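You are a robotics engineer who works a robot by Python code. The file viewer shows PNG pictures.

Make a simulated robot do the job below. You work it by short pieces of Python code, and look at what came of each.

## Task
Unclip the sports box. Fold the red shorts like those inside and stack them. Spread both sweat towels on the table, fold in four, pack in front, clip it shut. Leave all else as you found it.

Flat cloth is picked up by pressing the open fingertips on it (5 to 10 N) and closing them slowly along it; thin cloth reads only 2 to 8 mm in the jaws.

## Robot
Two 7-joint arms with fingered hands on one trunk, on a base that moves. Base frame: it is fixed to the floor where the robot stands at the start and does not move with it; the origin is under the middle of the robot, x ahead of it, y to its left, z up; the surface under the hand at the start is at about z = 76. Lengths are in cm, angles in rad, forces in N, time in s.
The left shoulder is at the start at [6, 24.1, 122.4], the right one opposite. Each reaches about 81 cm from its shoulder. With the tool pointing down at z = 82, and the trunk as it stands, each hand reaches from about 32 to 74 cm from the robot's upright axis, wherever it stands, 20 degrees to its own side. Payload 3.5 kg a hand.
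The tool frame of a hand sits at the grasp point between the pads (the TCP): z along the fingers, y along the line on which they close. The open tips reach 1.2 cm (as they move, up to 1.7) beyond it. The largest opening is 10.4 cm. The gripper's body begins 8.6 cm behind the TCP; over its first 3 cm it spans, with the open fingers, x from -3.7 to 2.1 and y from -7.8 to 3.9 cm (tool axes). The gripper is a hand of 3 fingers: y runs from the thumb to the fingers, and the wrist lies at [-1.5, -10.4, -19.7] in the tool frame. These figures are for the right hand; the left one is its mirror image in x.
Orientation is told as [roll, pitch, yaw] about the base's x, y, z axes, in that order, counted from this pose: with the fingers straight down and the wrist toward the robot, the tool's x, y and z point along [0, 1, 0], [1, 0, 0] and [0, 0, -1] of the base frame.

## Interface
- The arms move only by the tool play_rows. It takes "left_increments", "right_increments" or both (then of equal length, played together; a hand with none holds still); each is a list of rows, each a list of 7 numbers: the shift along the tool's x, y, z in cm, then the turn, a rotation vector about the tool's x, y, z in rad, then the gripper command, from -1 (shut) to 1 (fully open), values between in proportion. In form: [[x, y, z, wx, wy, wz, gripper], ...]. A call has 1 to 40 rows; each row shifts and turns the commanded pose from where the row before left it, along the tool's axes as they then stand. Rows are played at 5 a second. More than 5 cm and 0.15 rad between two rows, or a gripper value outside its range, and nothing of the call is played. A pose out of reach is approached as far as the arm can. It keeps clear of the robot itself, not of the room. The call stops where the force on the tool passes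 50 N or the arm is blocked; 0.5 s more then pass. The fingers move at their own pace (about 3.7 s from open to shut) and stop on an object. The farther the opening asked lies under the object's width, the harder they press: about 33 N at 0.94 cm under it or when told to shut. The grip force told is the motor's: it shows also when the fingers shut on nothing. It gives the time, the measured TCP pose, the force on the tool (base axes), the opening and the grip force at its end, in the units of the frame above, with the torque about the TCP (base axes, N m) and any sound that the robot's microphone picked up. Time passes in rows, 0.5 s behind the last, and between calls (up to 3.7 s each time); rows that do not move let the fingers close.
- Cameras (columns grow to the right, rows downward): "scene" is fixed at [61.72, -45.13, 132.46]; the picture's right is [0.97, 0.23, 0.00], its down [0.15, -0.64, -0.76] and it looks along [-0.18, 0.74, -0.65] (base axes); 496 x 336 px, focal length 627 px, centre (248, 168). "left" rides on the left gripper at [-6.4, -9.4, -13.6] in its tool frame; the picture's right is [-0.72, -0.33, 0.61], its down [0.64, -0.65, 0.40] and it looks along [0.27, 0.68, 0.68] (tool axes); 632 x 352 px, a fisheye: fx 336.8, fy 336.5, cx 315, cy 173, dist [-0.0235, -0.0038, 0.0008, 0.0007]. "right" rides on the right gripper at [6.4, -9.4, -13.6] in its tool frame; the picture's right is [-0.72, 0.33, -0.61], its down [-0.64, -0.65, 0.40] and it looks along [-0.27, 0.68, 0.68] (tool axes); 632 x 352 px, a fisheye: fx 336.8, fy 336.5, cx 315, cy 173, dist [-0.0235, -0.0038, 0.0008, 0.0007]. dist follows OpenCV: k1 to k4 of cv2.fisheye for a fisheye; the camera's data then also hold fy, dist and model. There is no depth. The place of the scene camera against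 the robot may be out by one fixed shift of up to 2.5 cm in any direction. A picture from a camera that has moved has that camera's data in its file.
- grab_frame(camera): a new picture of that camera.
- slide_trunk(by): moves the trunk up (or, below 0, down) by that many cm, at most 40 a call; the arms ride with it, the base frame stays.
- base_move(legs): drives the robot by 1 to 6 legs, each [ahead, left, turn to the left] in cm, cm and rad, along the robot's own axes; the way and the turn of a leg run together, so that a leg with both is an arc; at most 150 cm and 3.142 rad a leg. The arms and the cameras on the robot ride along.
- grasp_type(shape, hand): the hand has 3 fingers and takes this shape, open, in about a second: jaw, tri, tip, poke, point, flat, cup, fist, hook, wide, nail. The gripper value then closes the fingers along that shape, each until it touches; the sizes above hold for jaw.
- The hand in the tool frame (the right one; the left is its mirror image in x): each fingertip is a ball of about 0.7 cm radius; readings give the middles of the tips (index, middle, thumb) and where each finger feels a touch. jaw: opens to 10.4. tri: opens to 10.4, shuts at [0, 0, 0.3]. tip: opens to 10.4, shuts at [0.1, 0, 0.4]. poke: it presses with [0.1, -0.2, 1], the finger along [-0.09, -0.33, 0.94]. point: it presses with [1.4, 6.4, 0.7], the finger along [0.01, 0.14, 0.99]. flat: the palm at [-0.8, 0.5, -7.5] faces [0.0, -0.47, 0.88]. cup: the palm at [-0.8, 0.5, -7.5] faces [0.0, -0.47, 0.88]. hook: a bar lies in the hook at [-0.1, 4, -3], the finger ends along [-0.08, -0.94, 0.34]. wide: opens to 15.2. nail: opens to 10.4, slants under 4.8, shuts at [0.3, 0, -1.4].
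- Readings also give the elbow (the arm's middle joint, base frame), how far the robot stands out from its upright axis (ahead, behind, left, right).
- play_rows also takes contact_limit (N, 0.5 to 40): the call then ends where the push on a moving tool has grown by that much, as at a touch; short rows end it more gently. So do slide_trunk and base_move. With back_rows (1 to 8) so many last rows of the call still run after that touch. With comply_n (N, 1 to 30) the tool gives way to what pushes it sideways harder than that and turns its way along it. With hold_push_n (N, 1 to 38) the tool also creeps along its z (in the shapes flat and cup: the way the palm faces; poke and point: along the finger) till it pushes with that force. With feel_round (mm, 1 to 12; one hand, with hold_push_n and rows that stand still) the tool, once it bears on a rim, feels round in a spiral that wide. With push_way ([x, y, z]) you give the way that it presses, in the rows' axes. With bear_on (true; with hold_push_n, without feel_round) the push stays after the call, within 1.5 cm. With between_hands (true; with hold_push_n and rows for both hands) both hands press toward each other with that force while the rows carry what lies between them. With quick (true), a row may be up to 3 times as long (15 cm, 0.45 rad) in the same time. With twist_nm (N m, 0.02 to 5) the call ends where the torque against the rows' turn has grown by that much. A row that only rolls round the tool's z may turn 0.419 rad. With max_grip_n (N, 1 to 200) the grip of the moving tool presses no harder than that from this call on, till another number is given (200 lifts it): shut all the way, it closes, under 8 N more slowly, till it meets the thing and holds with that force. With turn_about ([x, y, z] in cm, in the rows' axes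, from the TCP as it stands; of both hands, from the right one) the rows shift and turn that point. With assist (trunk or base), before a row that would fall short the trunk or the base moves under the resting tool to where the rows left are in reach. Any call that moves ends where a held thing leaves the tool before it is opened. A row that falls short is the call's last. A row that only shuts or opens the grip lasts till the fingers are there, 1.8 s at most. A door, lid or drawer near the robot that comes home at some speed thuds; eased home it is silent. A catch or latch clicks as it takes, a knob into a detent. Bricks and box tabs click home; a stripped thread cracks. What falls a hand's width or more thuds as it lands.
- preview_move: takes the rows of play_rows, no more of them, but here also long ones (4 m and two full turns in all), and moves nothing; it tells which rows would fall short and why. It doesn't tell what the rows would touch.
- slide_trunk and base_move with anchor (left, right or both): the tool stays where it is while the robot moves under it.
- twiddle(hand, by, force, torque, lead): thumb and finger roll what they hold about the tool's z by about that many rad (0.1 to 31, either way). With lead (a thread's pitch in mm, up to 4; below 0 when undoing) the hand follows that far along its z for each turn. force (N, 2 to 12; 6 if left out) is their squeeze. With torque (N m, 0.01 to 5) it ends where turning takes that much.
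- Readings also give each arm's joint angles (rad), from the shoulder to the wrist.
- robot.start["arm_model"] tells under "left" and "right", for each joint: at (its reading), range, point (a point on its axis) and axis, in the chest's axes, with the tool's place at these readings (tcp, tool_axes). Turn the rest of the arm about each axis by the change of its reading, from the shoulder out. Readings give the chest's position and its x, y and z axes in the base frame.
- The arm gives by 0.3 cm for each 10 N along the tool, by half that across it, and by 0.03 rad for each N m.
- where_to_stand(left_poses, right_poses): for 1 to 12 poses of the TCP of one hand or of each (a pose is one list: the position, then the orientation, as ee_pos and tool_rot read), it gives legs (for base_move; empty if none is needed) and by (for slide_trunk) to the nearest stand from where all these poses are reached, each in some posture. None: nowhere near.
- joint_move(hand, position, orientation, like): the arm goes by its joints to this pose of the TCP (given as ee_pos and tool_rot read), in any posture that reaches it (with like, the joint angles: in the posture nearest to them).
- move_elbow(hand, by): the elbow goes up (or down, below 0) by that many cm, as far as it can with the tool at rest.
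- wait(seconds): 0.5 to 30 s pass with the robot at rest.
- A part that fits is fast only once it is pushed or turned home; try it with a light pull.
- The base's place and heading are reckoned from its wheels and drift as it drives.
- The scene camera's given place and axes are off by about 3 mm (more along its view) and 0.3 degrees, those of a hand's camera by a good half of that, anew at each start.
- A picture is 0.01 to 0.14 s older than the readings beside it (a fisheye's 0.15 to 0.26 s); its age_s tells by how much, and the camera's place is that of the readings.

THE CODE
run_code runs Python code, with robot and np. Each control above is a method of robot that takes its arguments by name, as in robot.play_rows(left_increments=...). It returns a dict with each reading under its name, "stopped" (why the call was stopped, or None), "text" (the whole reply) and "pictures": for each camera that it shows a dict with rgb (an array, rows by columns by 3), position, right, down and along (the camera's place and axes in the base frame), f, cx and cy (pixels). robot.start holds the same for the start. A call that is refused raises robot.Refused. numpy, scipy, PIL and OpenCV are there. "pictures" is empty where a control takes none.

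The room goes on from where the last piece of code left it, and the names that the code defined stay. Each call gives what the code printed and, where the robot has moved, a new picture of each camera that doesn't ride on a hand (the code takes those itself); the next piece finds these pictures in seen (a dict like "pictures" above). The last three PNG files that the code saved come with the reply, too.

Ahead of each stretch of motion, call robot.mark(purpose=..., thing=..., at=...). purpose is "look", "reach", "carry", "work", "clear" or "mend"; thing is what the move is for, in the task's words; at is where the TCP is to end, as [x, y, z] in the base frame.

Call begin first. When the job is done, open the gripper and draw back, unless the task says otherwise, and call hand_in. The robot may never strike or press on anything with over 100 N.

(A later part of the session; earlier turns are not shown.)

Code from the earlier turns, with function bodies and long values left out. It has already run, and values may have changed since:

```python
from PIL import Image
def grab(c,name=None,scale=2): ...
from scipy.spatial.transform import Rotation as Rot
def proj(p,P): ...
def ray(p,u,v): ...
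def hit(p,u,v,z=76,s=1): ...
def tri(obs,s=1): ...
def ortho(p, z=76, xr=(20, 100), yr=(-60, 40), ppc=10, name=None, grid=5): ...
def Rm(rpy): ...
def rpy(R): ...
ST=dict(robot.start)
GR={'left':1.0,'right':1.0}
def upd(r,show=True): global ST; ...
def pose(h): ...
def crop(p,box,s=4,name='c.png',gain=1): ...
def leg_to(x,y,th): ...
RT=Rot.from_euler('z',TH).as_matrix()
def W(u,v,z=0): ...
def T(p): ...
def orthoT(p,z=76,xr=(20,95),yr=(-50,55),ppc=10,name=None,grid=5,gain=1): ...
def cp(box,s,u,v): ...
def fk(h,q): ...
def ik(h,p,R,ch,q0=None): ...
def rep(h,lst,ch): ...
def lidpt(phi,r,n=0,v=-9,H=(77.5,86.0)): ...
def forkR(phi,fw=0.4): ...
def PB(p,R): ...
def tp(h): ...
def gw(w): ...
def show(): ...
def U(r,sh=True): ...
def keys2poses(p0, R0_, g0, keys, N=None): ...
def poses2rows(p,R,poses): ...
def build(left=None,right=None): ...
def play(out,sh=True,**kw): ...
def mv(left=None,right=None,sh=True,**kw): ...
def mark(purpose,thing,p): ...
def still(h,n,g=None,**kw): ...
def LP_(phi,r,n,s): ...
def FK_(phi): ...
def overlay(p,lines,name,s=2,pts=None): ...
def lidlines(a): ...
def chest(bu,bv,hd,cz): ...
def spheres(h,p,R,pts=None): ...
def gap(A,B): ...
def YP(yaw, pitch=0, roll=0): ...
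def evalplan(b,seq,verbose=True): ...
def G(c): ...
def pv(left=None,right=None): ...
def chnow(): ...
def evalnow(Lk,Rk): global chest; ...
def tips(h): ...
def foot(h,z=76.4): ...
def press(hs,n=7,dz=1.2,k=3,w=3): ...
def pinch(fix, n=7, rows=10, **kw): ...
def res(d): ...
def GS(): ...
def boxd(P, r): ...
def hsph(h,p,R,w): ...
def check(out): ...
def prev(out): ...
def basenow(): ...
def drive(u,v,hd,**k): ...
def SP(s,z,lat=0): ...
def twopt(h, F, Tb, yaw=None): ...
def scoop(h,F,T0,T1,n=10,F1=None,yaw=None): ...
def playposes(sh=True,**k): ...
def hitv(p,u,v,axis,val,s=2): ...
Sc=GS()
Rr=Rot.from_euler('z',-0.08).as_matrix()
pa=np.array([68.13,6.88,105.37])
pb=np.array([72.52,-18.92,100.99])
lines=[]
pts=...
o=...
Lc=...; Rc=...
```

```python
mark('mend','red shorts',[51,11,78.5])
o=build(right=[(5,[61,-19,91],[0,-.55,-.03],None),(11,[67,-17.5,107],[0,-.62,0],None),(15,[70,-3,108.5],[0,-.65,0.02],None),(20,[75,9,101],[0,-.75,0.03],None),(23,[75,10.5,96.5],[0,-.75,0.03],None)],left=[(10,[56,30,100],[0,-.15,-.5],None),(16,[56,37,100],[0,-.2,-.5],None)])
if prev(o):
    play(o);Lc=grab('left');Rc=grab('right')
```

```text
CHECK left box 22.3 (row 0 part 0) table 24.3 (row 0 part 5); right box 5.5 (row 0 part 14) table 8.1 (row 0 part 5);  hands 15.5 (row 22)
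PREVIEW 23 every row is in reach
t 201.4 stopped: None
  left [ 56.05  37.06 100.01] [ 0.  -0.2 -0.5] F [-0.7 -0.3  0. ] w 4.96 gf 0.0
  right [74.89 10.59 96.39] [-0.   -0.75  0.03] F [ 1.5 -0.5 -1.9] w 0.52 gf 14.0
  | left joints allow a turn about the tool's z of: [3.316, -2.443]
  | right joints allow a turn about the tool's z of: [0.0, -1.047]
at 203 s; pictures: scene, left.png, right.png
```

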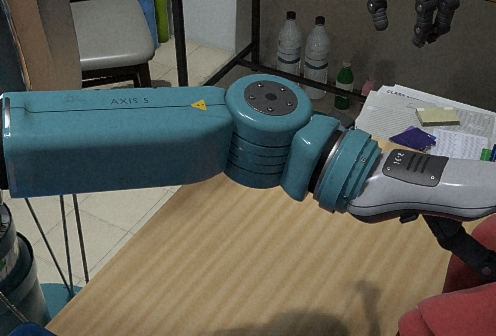

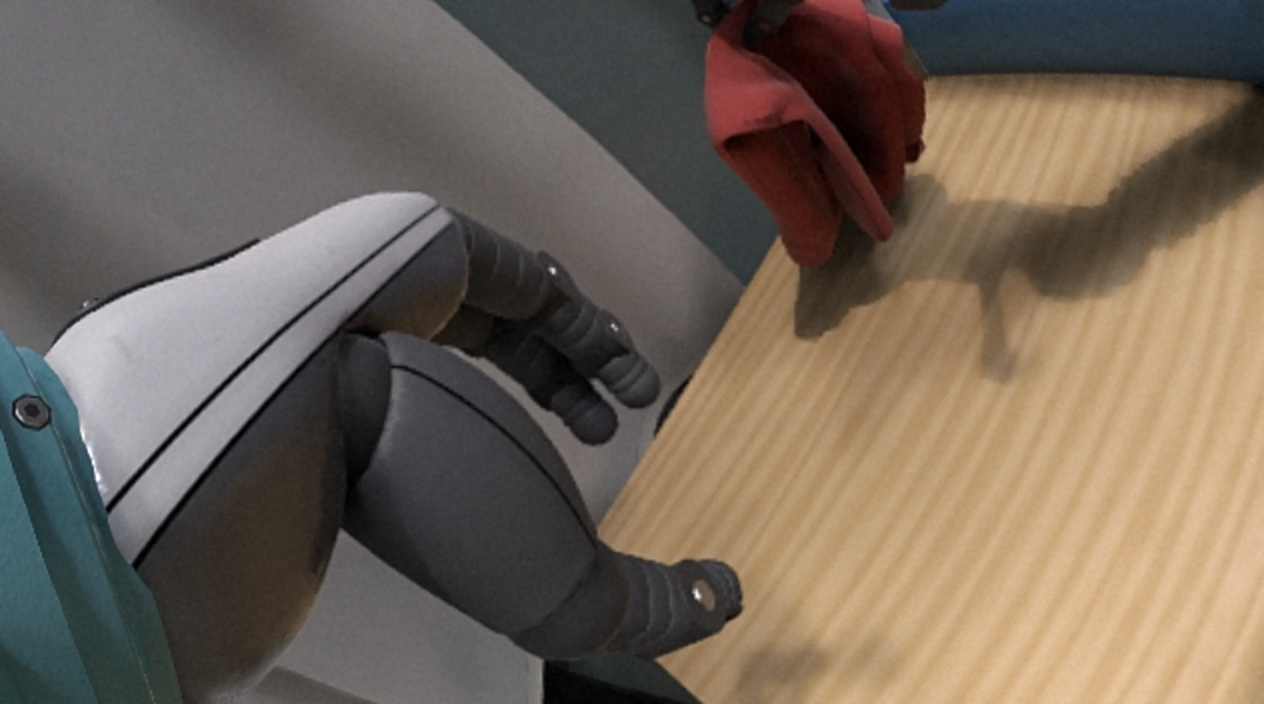

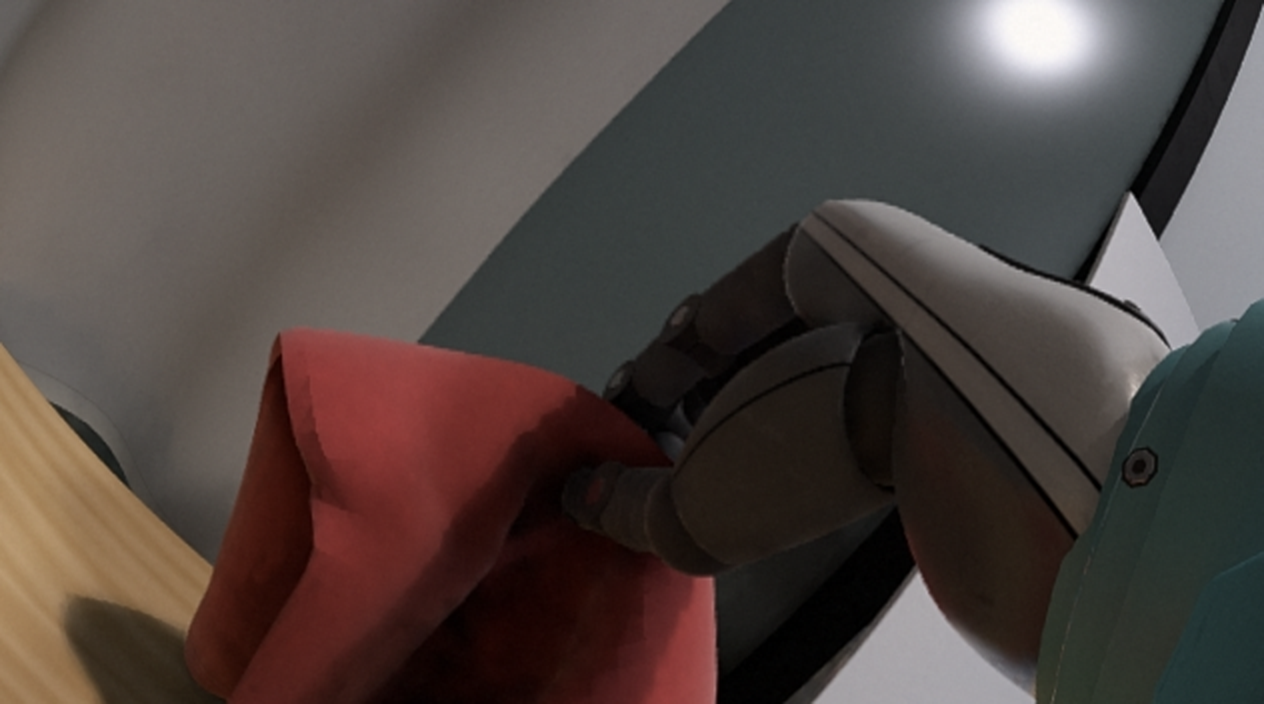

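```python
mark('mend','red shorts',[58.5,13,79.3])
o=build(right=[(5,[62,12,99.5],[0,-.5,0.03],None),(11,[44,13,98.5],[0,-.2,0.03],None),(14,[43.5,13,95.5],[0,-.12,0.03],None),(19,[48.5,13,89.5],[0,-.03,0.03],None),(24,[55,13,83],[0,0.05,0.03],None),(28,[59,13,79.5],[0,0.08,0.03],None)])
if prev(o):
    play(o);Lc=grab('left');Rc=grab('right');Sc=GS()
    kt=dict(xr=(30,80),yr=(-8,36),ppc=12)
    Image.fromarray(np.hstack([orthoT(p_,78,gain=1.4,**kt) for p_ in (Lc,Rc,Sc)])).save('a.png')
```

```text
CHECK right box 16.5 (row 27 part 12) table 5.2 (row 27 part 3);  hands 15.0 (row 6)
PREVIEW 28 every row is in reach
t 209.4 stopped: None
  left [ 56.03  37.06 100.01] [ 0.  -0.2 -0.5] F [-0.1 -0.7  0.1] w 4.96 gf 0.1
  right [59.02 12.99 79.48] [0.   0.08 0.04] F [-0.6  0.6  0.2] w 0.48 gf 14.3
  | right joints allow a turn about the tool's z of: [0.0, -0.873]
at 210 s; pictures: scene, left.png, right.png, a.png
```

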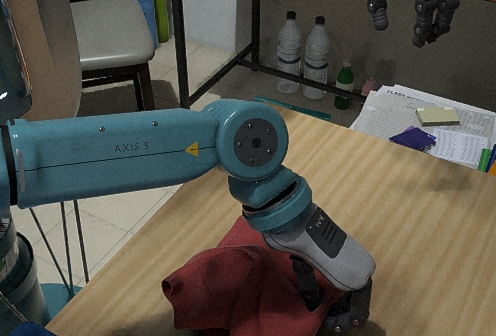

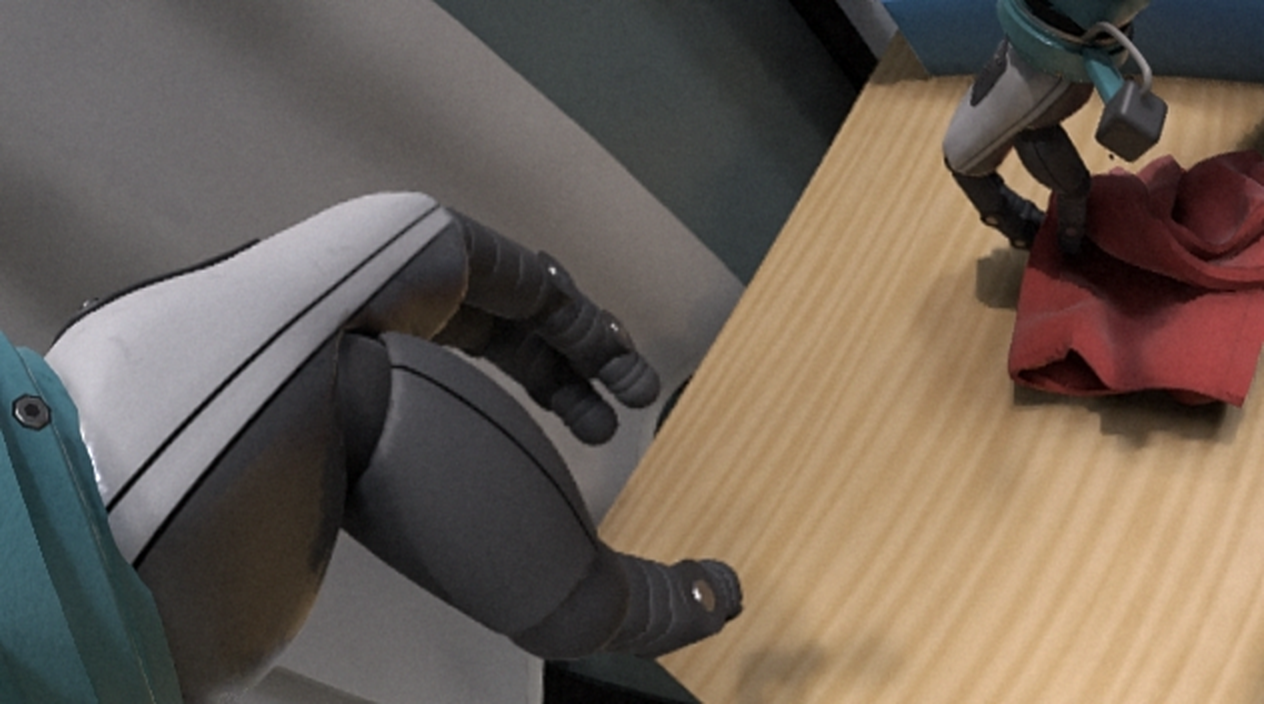

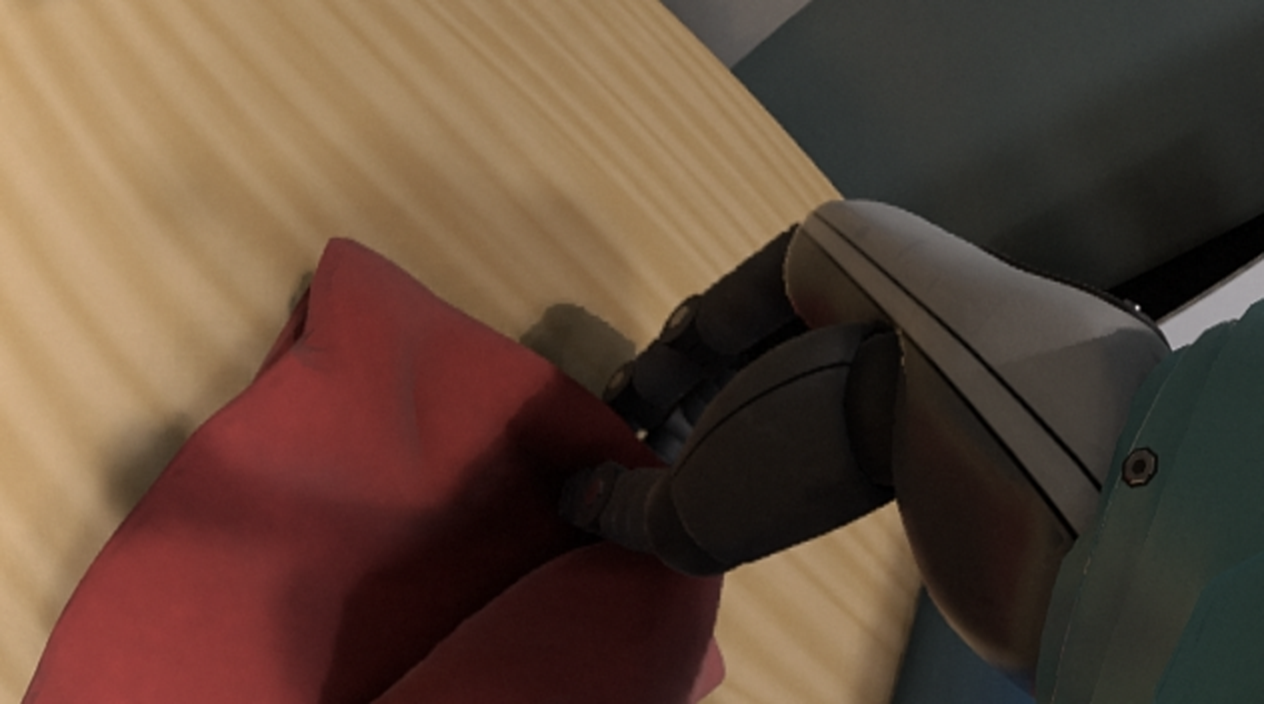

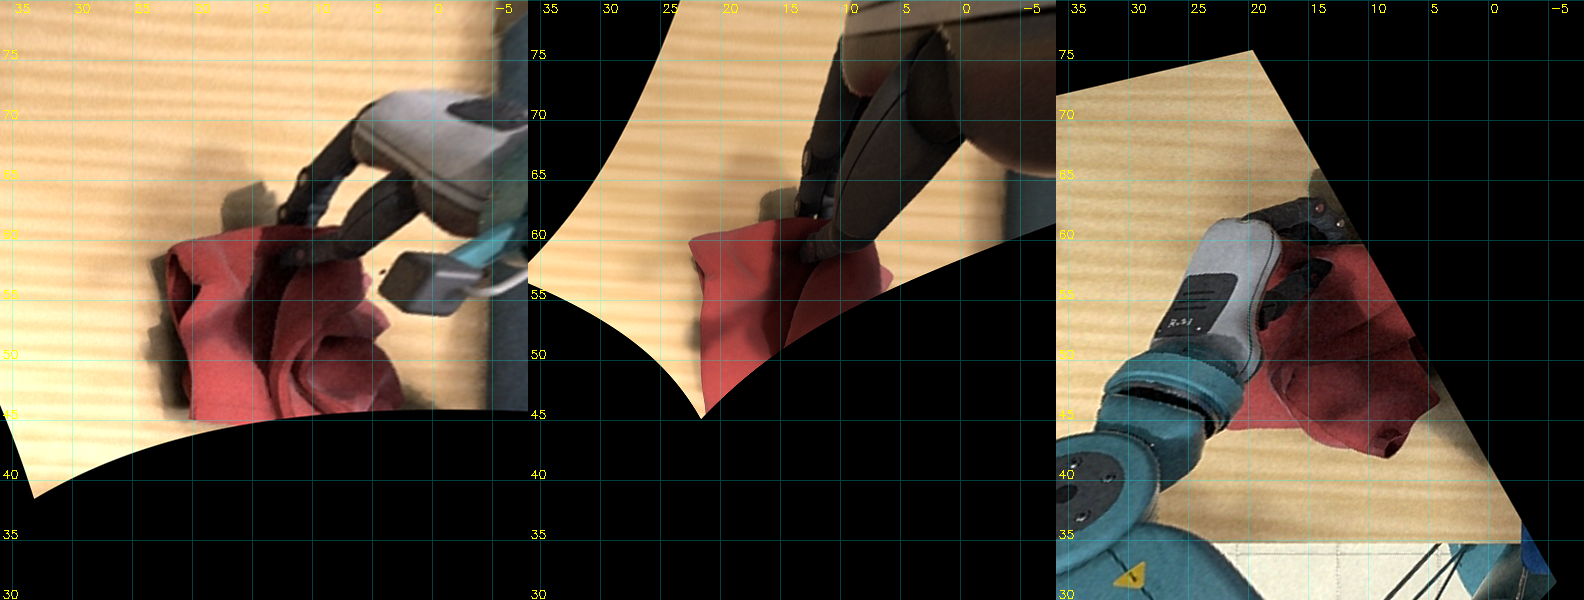

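```python
o=build(right=[(2,[59.6,13,79.2],None,gw(2)),(4,[60.3,13,79.2],None,gw(4)),(8,[59.5,12,86],[0,0,0.03],None),(15,[45,1,96],[0,0,0.25],gw(4))],left=[(8,None,None,None),(15,[48,30,97],[0,0,-.3],None)])
if prev(o):
    play(o,max_grip_n=200);Lc=grab('left');Rc=grab('right');Sc=GS()
    Image.fromarray(np.hstack([orthoT(p_,78,gain=1.5,**kt) for p_ in (Lc,Rc,Sc)])).save('a.png')
```

```text
CHECK left box 36.0 (row 14 part 0) table 22.7 (row 14 part 5); right box 11.2 (row 14 part 2) table 4.8 (row 3 part 4);  hands 15.6 (row 4)
PREVIEW 15 left hand would fall short: row 15 (row 15: joint 4 at its end (1 is at the shoulder); short by 2.1 cm and 0.052 rad; the last pose is in reach with the trunk moved by 5.0 cm; with assist the robot looks for a place from which the rows are in reach)
right hand would fall short: row 4 (row 4: joint 2 at its end (1 is at the shoulder); short by 0.3 cm and 0.0 rad; another posture of the arm reaches the last pose; with assist the robot looks for a place from which the rows are in reach)
at 210 s; pictures: scene
```

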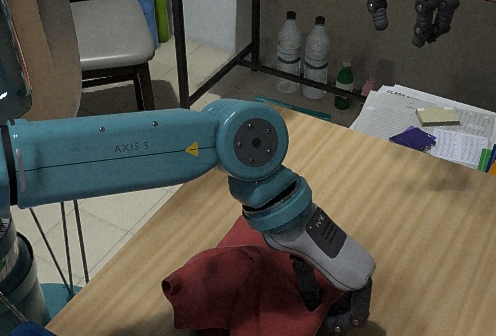

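```python
o=build(right=[(2,[59.5,12.9,79.3],[0,.04,.03],gw(2)),(4,[60.1,12.8,79.3],[0,0,.03],gw(4)),(8,[59.5,11.5,86],[0,-.02,0.03],None),(15,[45,1,96],[0,0,0.25],gw(4))],left=[(8,None,None,None),(15,[53,33,97],[0,0,-.45],None)])
if prev(o):
    play(o,max_grip_n=200);Lc=grab('left');Rc=grab('right');Sc=GS()
    Image.fromarray(np.hstack([orthoT(p_,78,gain=1.5,**kt) for p_ in (Lc,Rc,Sc)])).save('a.png')
```

```text
CHECK left box 38.6 (row 14 part 0) table 22.7 (row 14 part 5); right box 11.2 (row 14 part 2) table 5.0 (row 3 part 5);  hands 16.2 (row 0)
PREVIEW 15 every row is in reach
t 213.6 stopped: None
  left [52.96 32.93 97.03] [-0.    0.   -0.45] F [-0.4  0.5 -0.6] w 4.96 gf 0.0
  right [44.94  1.11 95.95] [-0.   -0.    0.25] F [0.2 0.7 0.2] w 4.14 gf 0.1
  | left joints allow a turn about the tool's z of: [3.491, -2.269]
  | right joints allow a turn about the tool's z of: [2.269, -3.84]
at 214 s; pictures: scene, left.png, right.png, a.png
```

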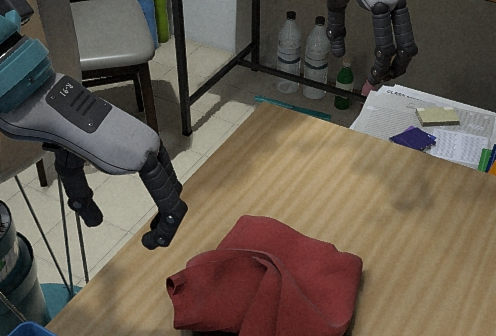

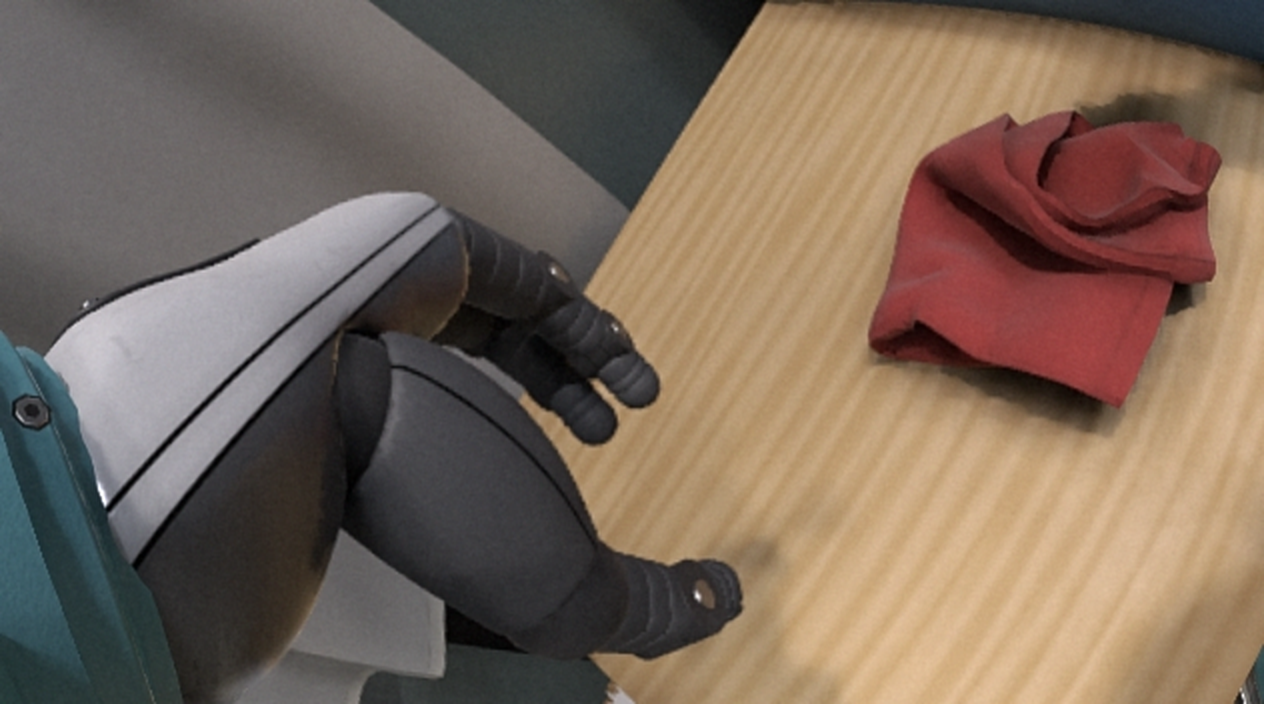

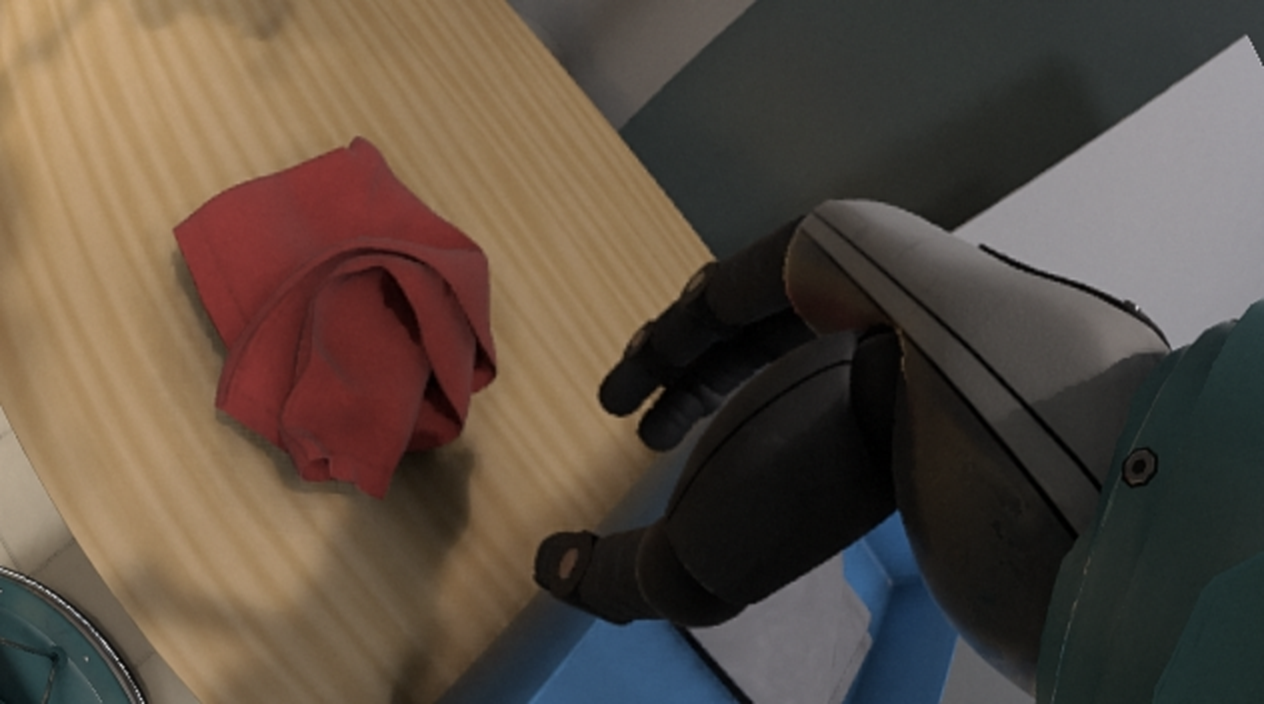

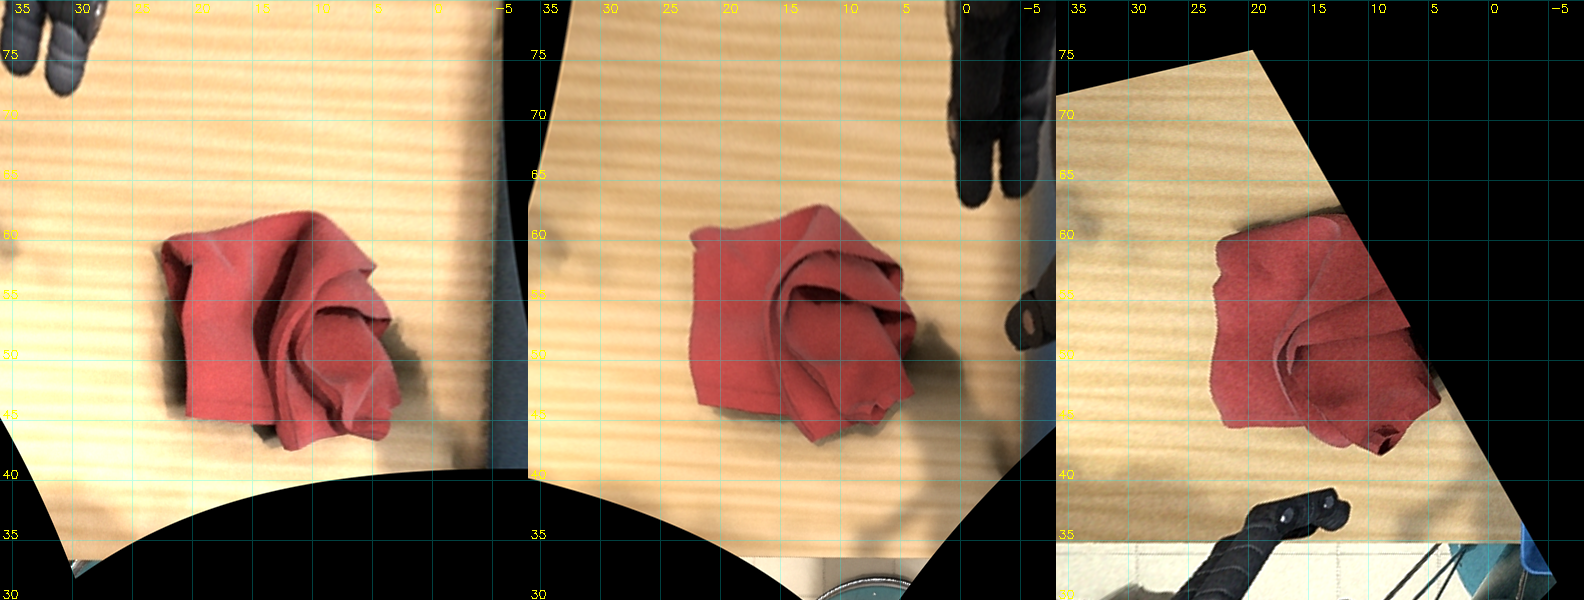

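```python
crop(Lc,(420,40,625,225),6,'a.png',gain=1.8);crop(Rc,(75,55,265,260),6,'b.png',gain=1.8);crop(Sc,(150,200,380,336),5,'c.png',gain=2)
```

```text
at 214 s; pictures: a.png, b.png, c.png
```

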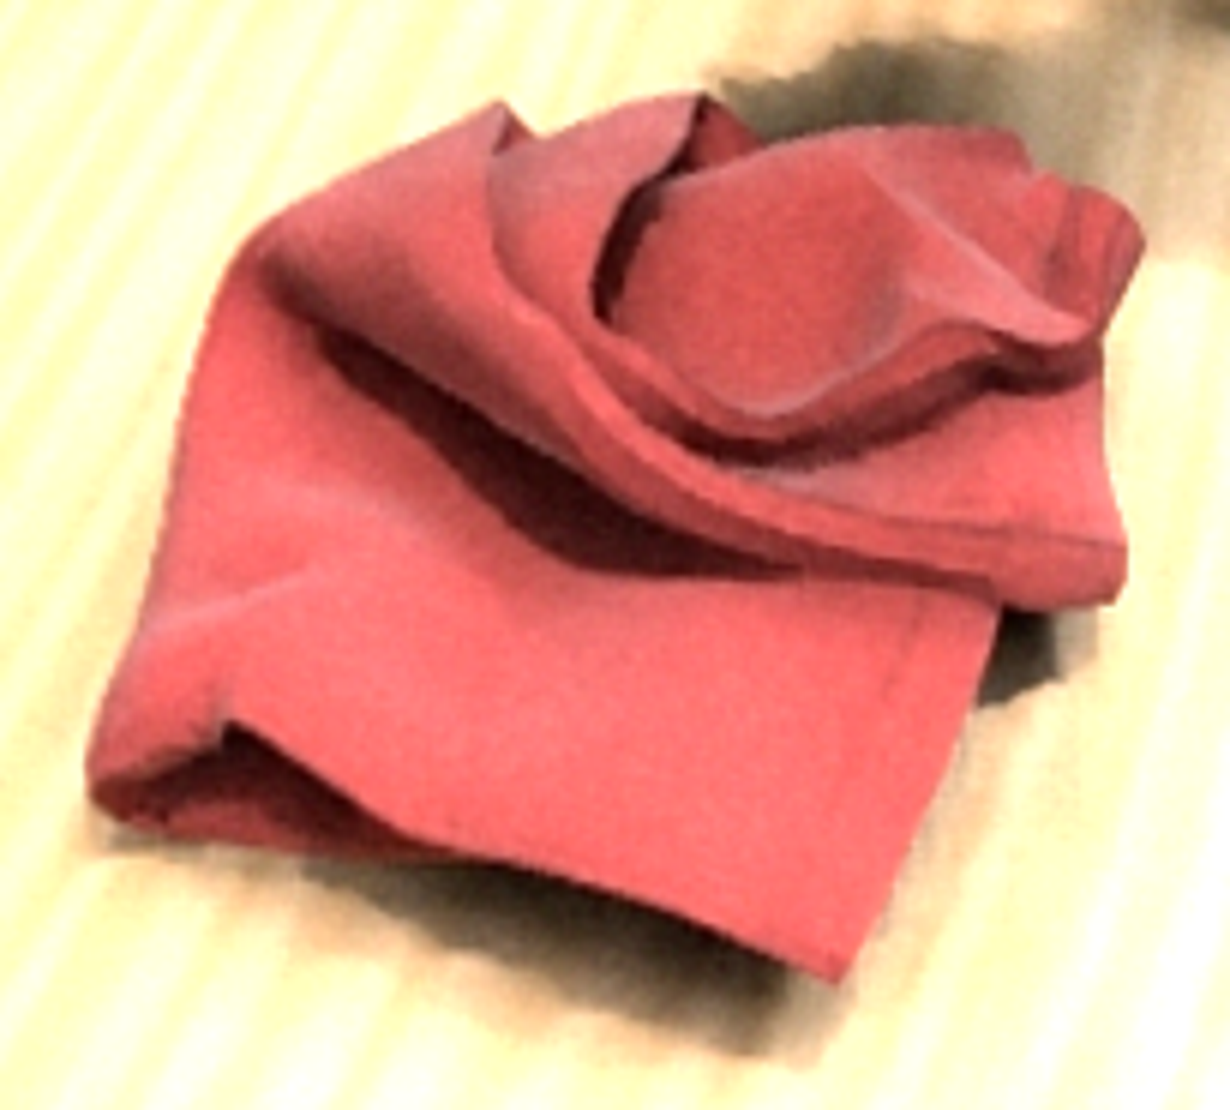

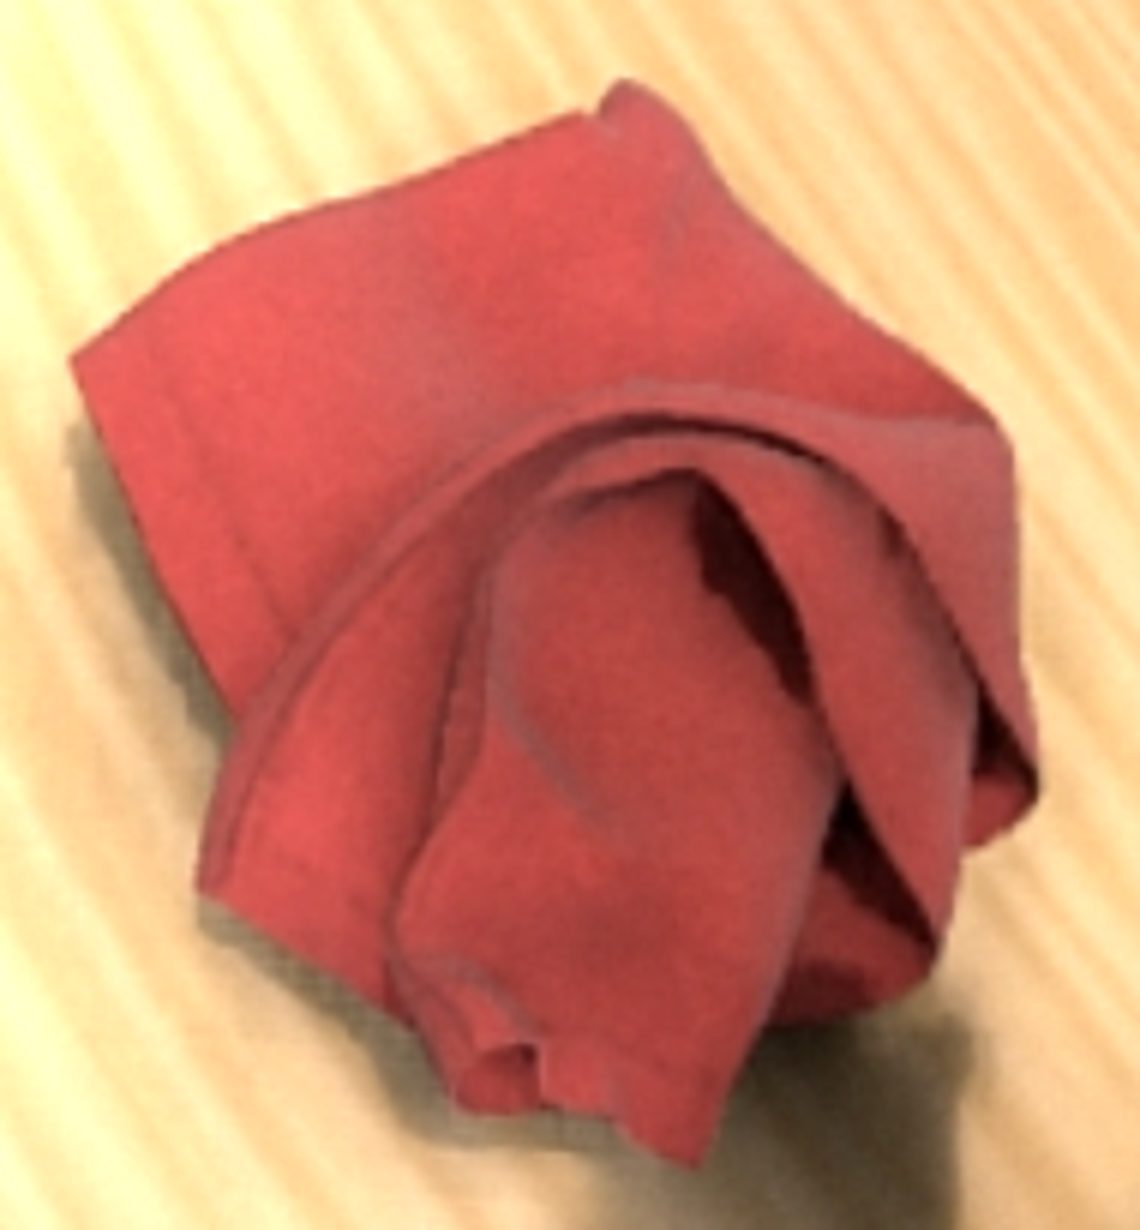

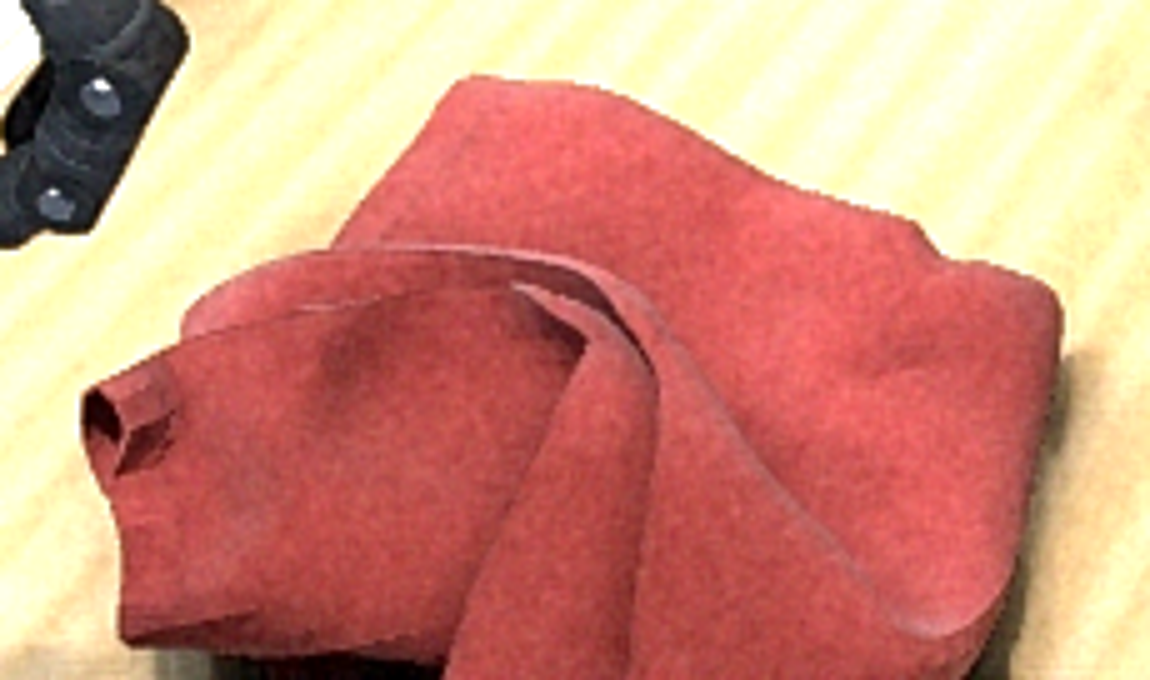

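```python
bl=(420,40);br=(75,55);bs=(150,200)
for nm,a,b,c in [('inner hem',(838,984),(72,357),(468,76)),('fold L',(88,775),(628,82),(1058,300)),('outer hem1',(1122,570),(198,890),None),('fold R outer',(503,103),(1036,800),None),('fold R inner',(703,95),(938,965),None),('kink',(1140,235),(465,1105),(85,400)),('hem2',(1015,130),(697,1168),(123,640)),('apex',(245,250),(1005,430),None)]:
    ob=[(Lc,*cp(bl,6,*a)),(Rc,*cp(br,6,*b))]+([(Sc,*cp(bs,5,*c))] if c else [])
    X,e=tri(ob);print(nm,T(X).round(1),e)
ims=[]
for z in (79,81,83):
    a=orthoT(Lc,z,xr=(38,66),yr=(-2,28),ppc=14,gain=1.6);b=orthoT(Rc,z,xr=(38,66),yr=(-2,28),ppc=14,gain=1.6);ims.append(np.vstack([a,b]))
Image.fromarray(np.hstack(ims)).save('a.png')
```

```text
inner hem [45.4 20.8 79.5] [0.28, 0.41, 0.27]
fold L [60.  22.1 78.4] [0.12, 0.13, 0.07]
outer hem1 [42.7 12.1 79. ] [0.2, 0.2]
fold R outer [57.6  4.8 78.1] [0.08, 0.08]
fold R inner [53.3  3.7 78.3] [0.02, 0.02]
kink [43.6  6.8 81. ] [0.33, 0.14, 0.24]
hem2 [46.7  3.6 78.9] [0.44, 0.27, 0.29]
apex [61.1 11.  79.9] [0.1, 0.1]
at 214 s; pictures: a.png
```

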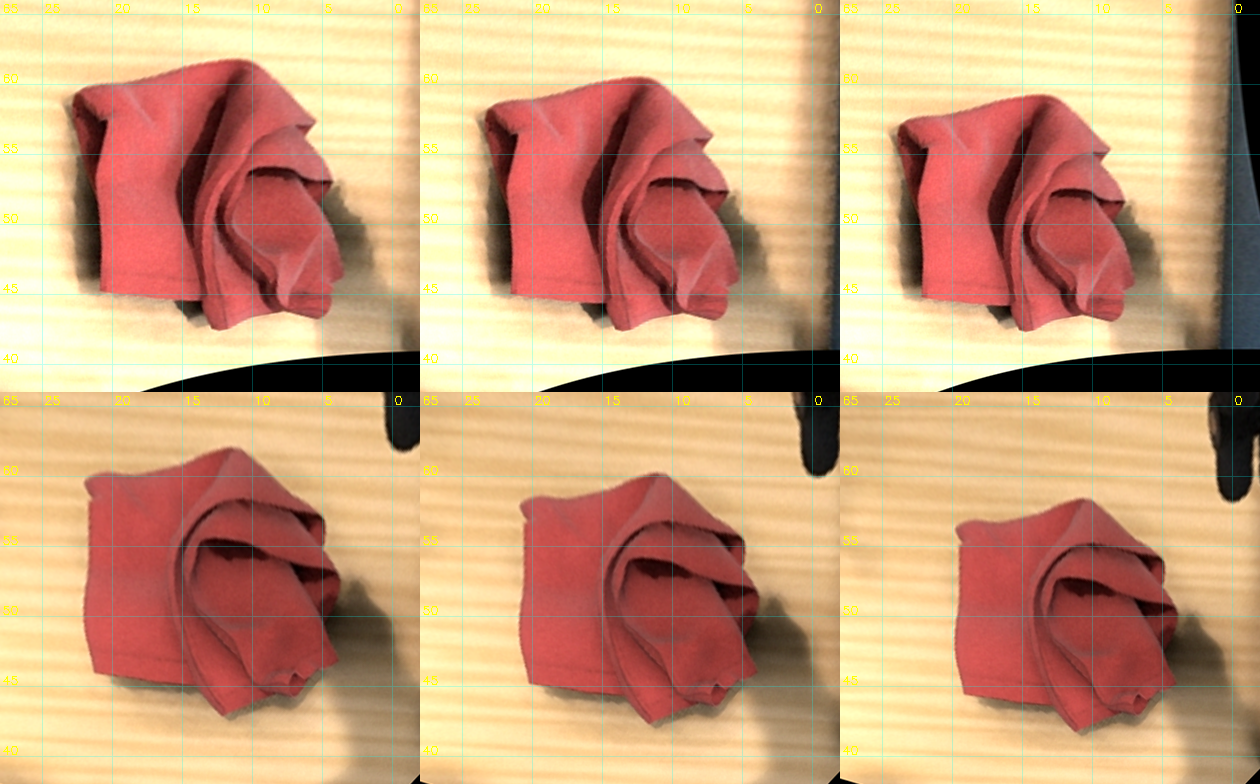

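```python
mark('mend','red shorts',[49,17,80.6])
o=build(left=[(8,[55,23,85],[0,-.5,-1.2],gw(1)),(12,[55,20.3,78.6],[0,-.55,-1.3],gw(0.6))],right=[(8,[48.5,14,88],[0,0,.15],gw(5.5)),(12,[48.8,16.6,83],[0,0,.2],None)])
if prev(o):
    play(o)
    p,R=tp('left');pw=R.T@np.array([0,0,-1.])
    r=play({'left':[[*(pw*.3),0,0,0,GR['left']]]*2+[[0,0,0,0,0,0,GR['left']]]*4},hold_push_n=4,push_way=[float(x) for x in pw],bear_on=True)
    Lc=grab('left');Rc=G('right');overlay(Rc,[],'b.png',pts=foot('right',79.6))
```

```text
CHECK left box 25.1 (row 13 part 0) table 2.7 (row 13 part 5); right box 11.9 (row 0 part 2) table 8.7 (row 13 part 5);  hands 1.4 (row 13)
PREVIEW 14 every row is in reach
t 216.9 stopped: None
  left [54.97 20.31 78.53] [ 0.   -0.55 -1.3 ] F [ 0.6 -0.2  0.1] w 0.52 gf 2.7
  right [48.86 16.61 82.92] [ 0.  -0.   0.2] F [0.7 0.2 0.4] w 5.33 gf 0.1
  | left joints allow a turn about the tool's z of: [2.443, -1.047]
  | right joints allow a turn about the tool's z of: [0.524, -1.745]
t 218.6 stopped: None
  left [54.99 20.33 77.73] [ 0.   -0.55 -1.3 ] F [-0.9  0.1  3.5] w 0.22 gf 0.1
  right [48.83 16.61 82.95] [ 0.  -0.   0.2] F [ 0.3 -0.1  0.5] w 5.33 gf 0.0
  | left_mean force: [-0.88, 0.0, 2.29]
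  | left_still pressing with: 4
  | right_mean force: [0.35, -0.01, 0.42]
  | left joints allow a turn about the tool's z of: [2.443, -1.047]
at 219 s; pictures: scene, left.png, b.png
```

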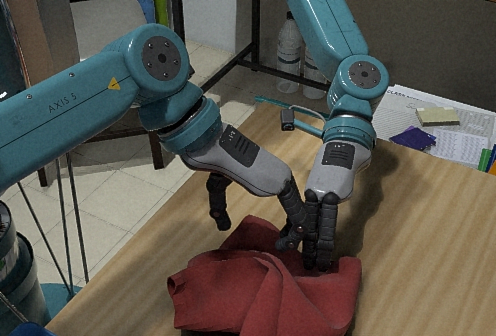

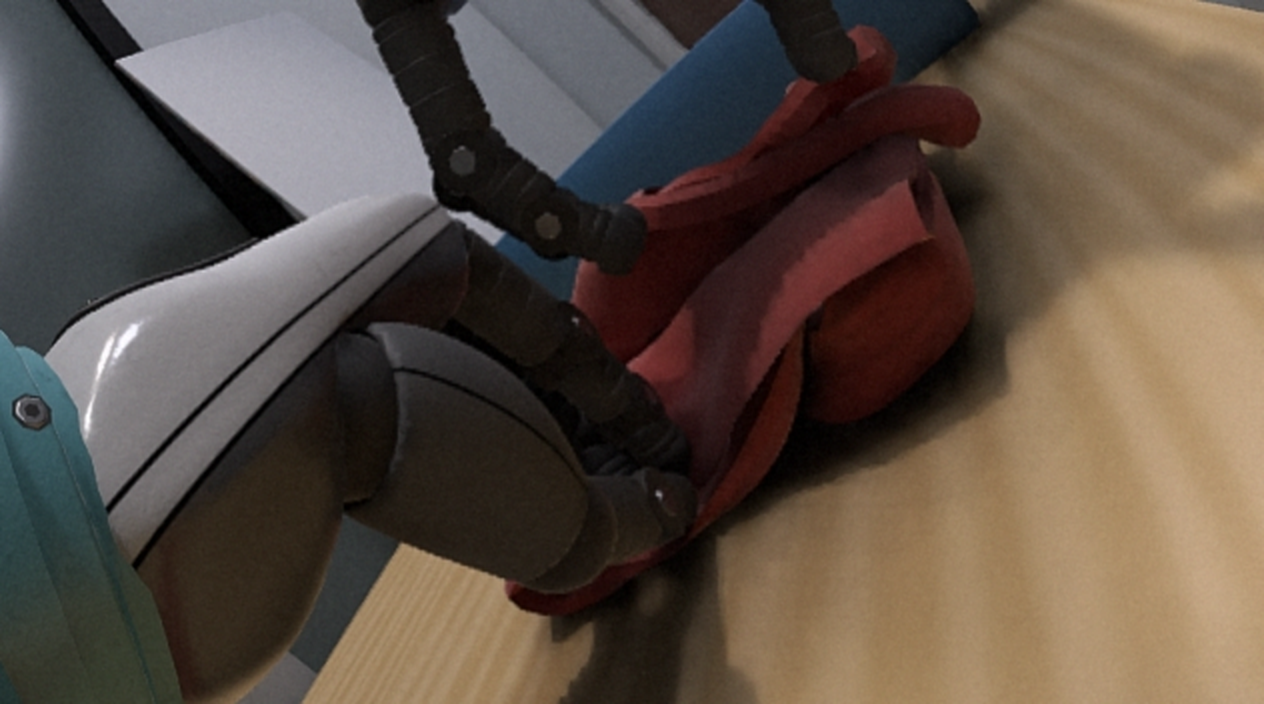

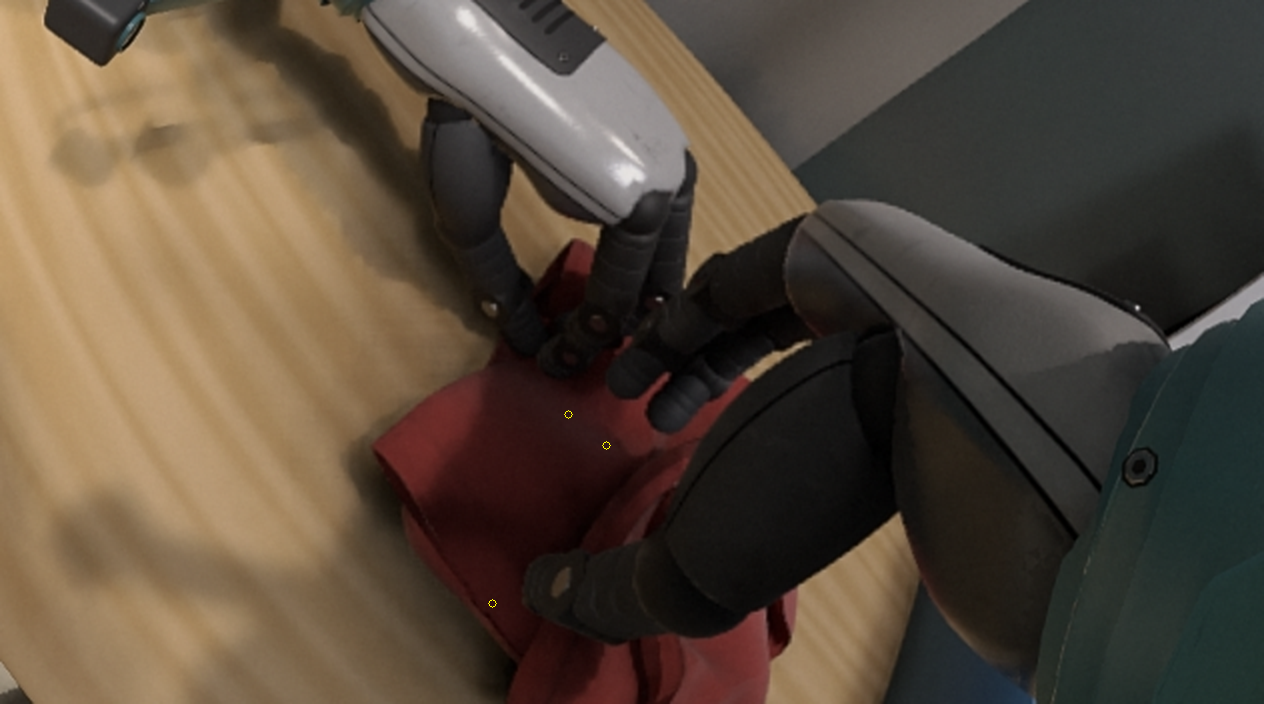

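```python
mark('mend','red shorts',[50,0,79])
o=build(right=[(3,[48.8,16.1,80.5],None,None),(10,[49.3,10,80.0],None,None),(16,[49.9,4.5,79.2],None,None),(21,[50.3,0,78.8],[0,0,.1],None)])
if prev(o):
    play(o);Lc=grab('left');Rc=grab('right')
```

```text
CHECK right box 3.2 (row 20 part 10) table 4.5 (row 20 part 5);  hands 1.4 (row 0)
PREVIEW 21 every row is in reach
t 223.7 stopped: None
  left [55.01 20.28 77.69] [ 0.   -0.55 -1.3 ] F [-1.4  1.1  4.2] w 0.22 gf 0.7
  right [ 5.028e+01 -3.000e-02  7.886e+01] [0.  0.  0.1] F [-0.3  0.3 -0.5] w 5.33 gf 0.0
  | left_still pressing with: 4
  | right joints allow a turn about the tool's z of: [1.92, -2.269]
at 224 s; pictures: scene, left.png, right.png
```

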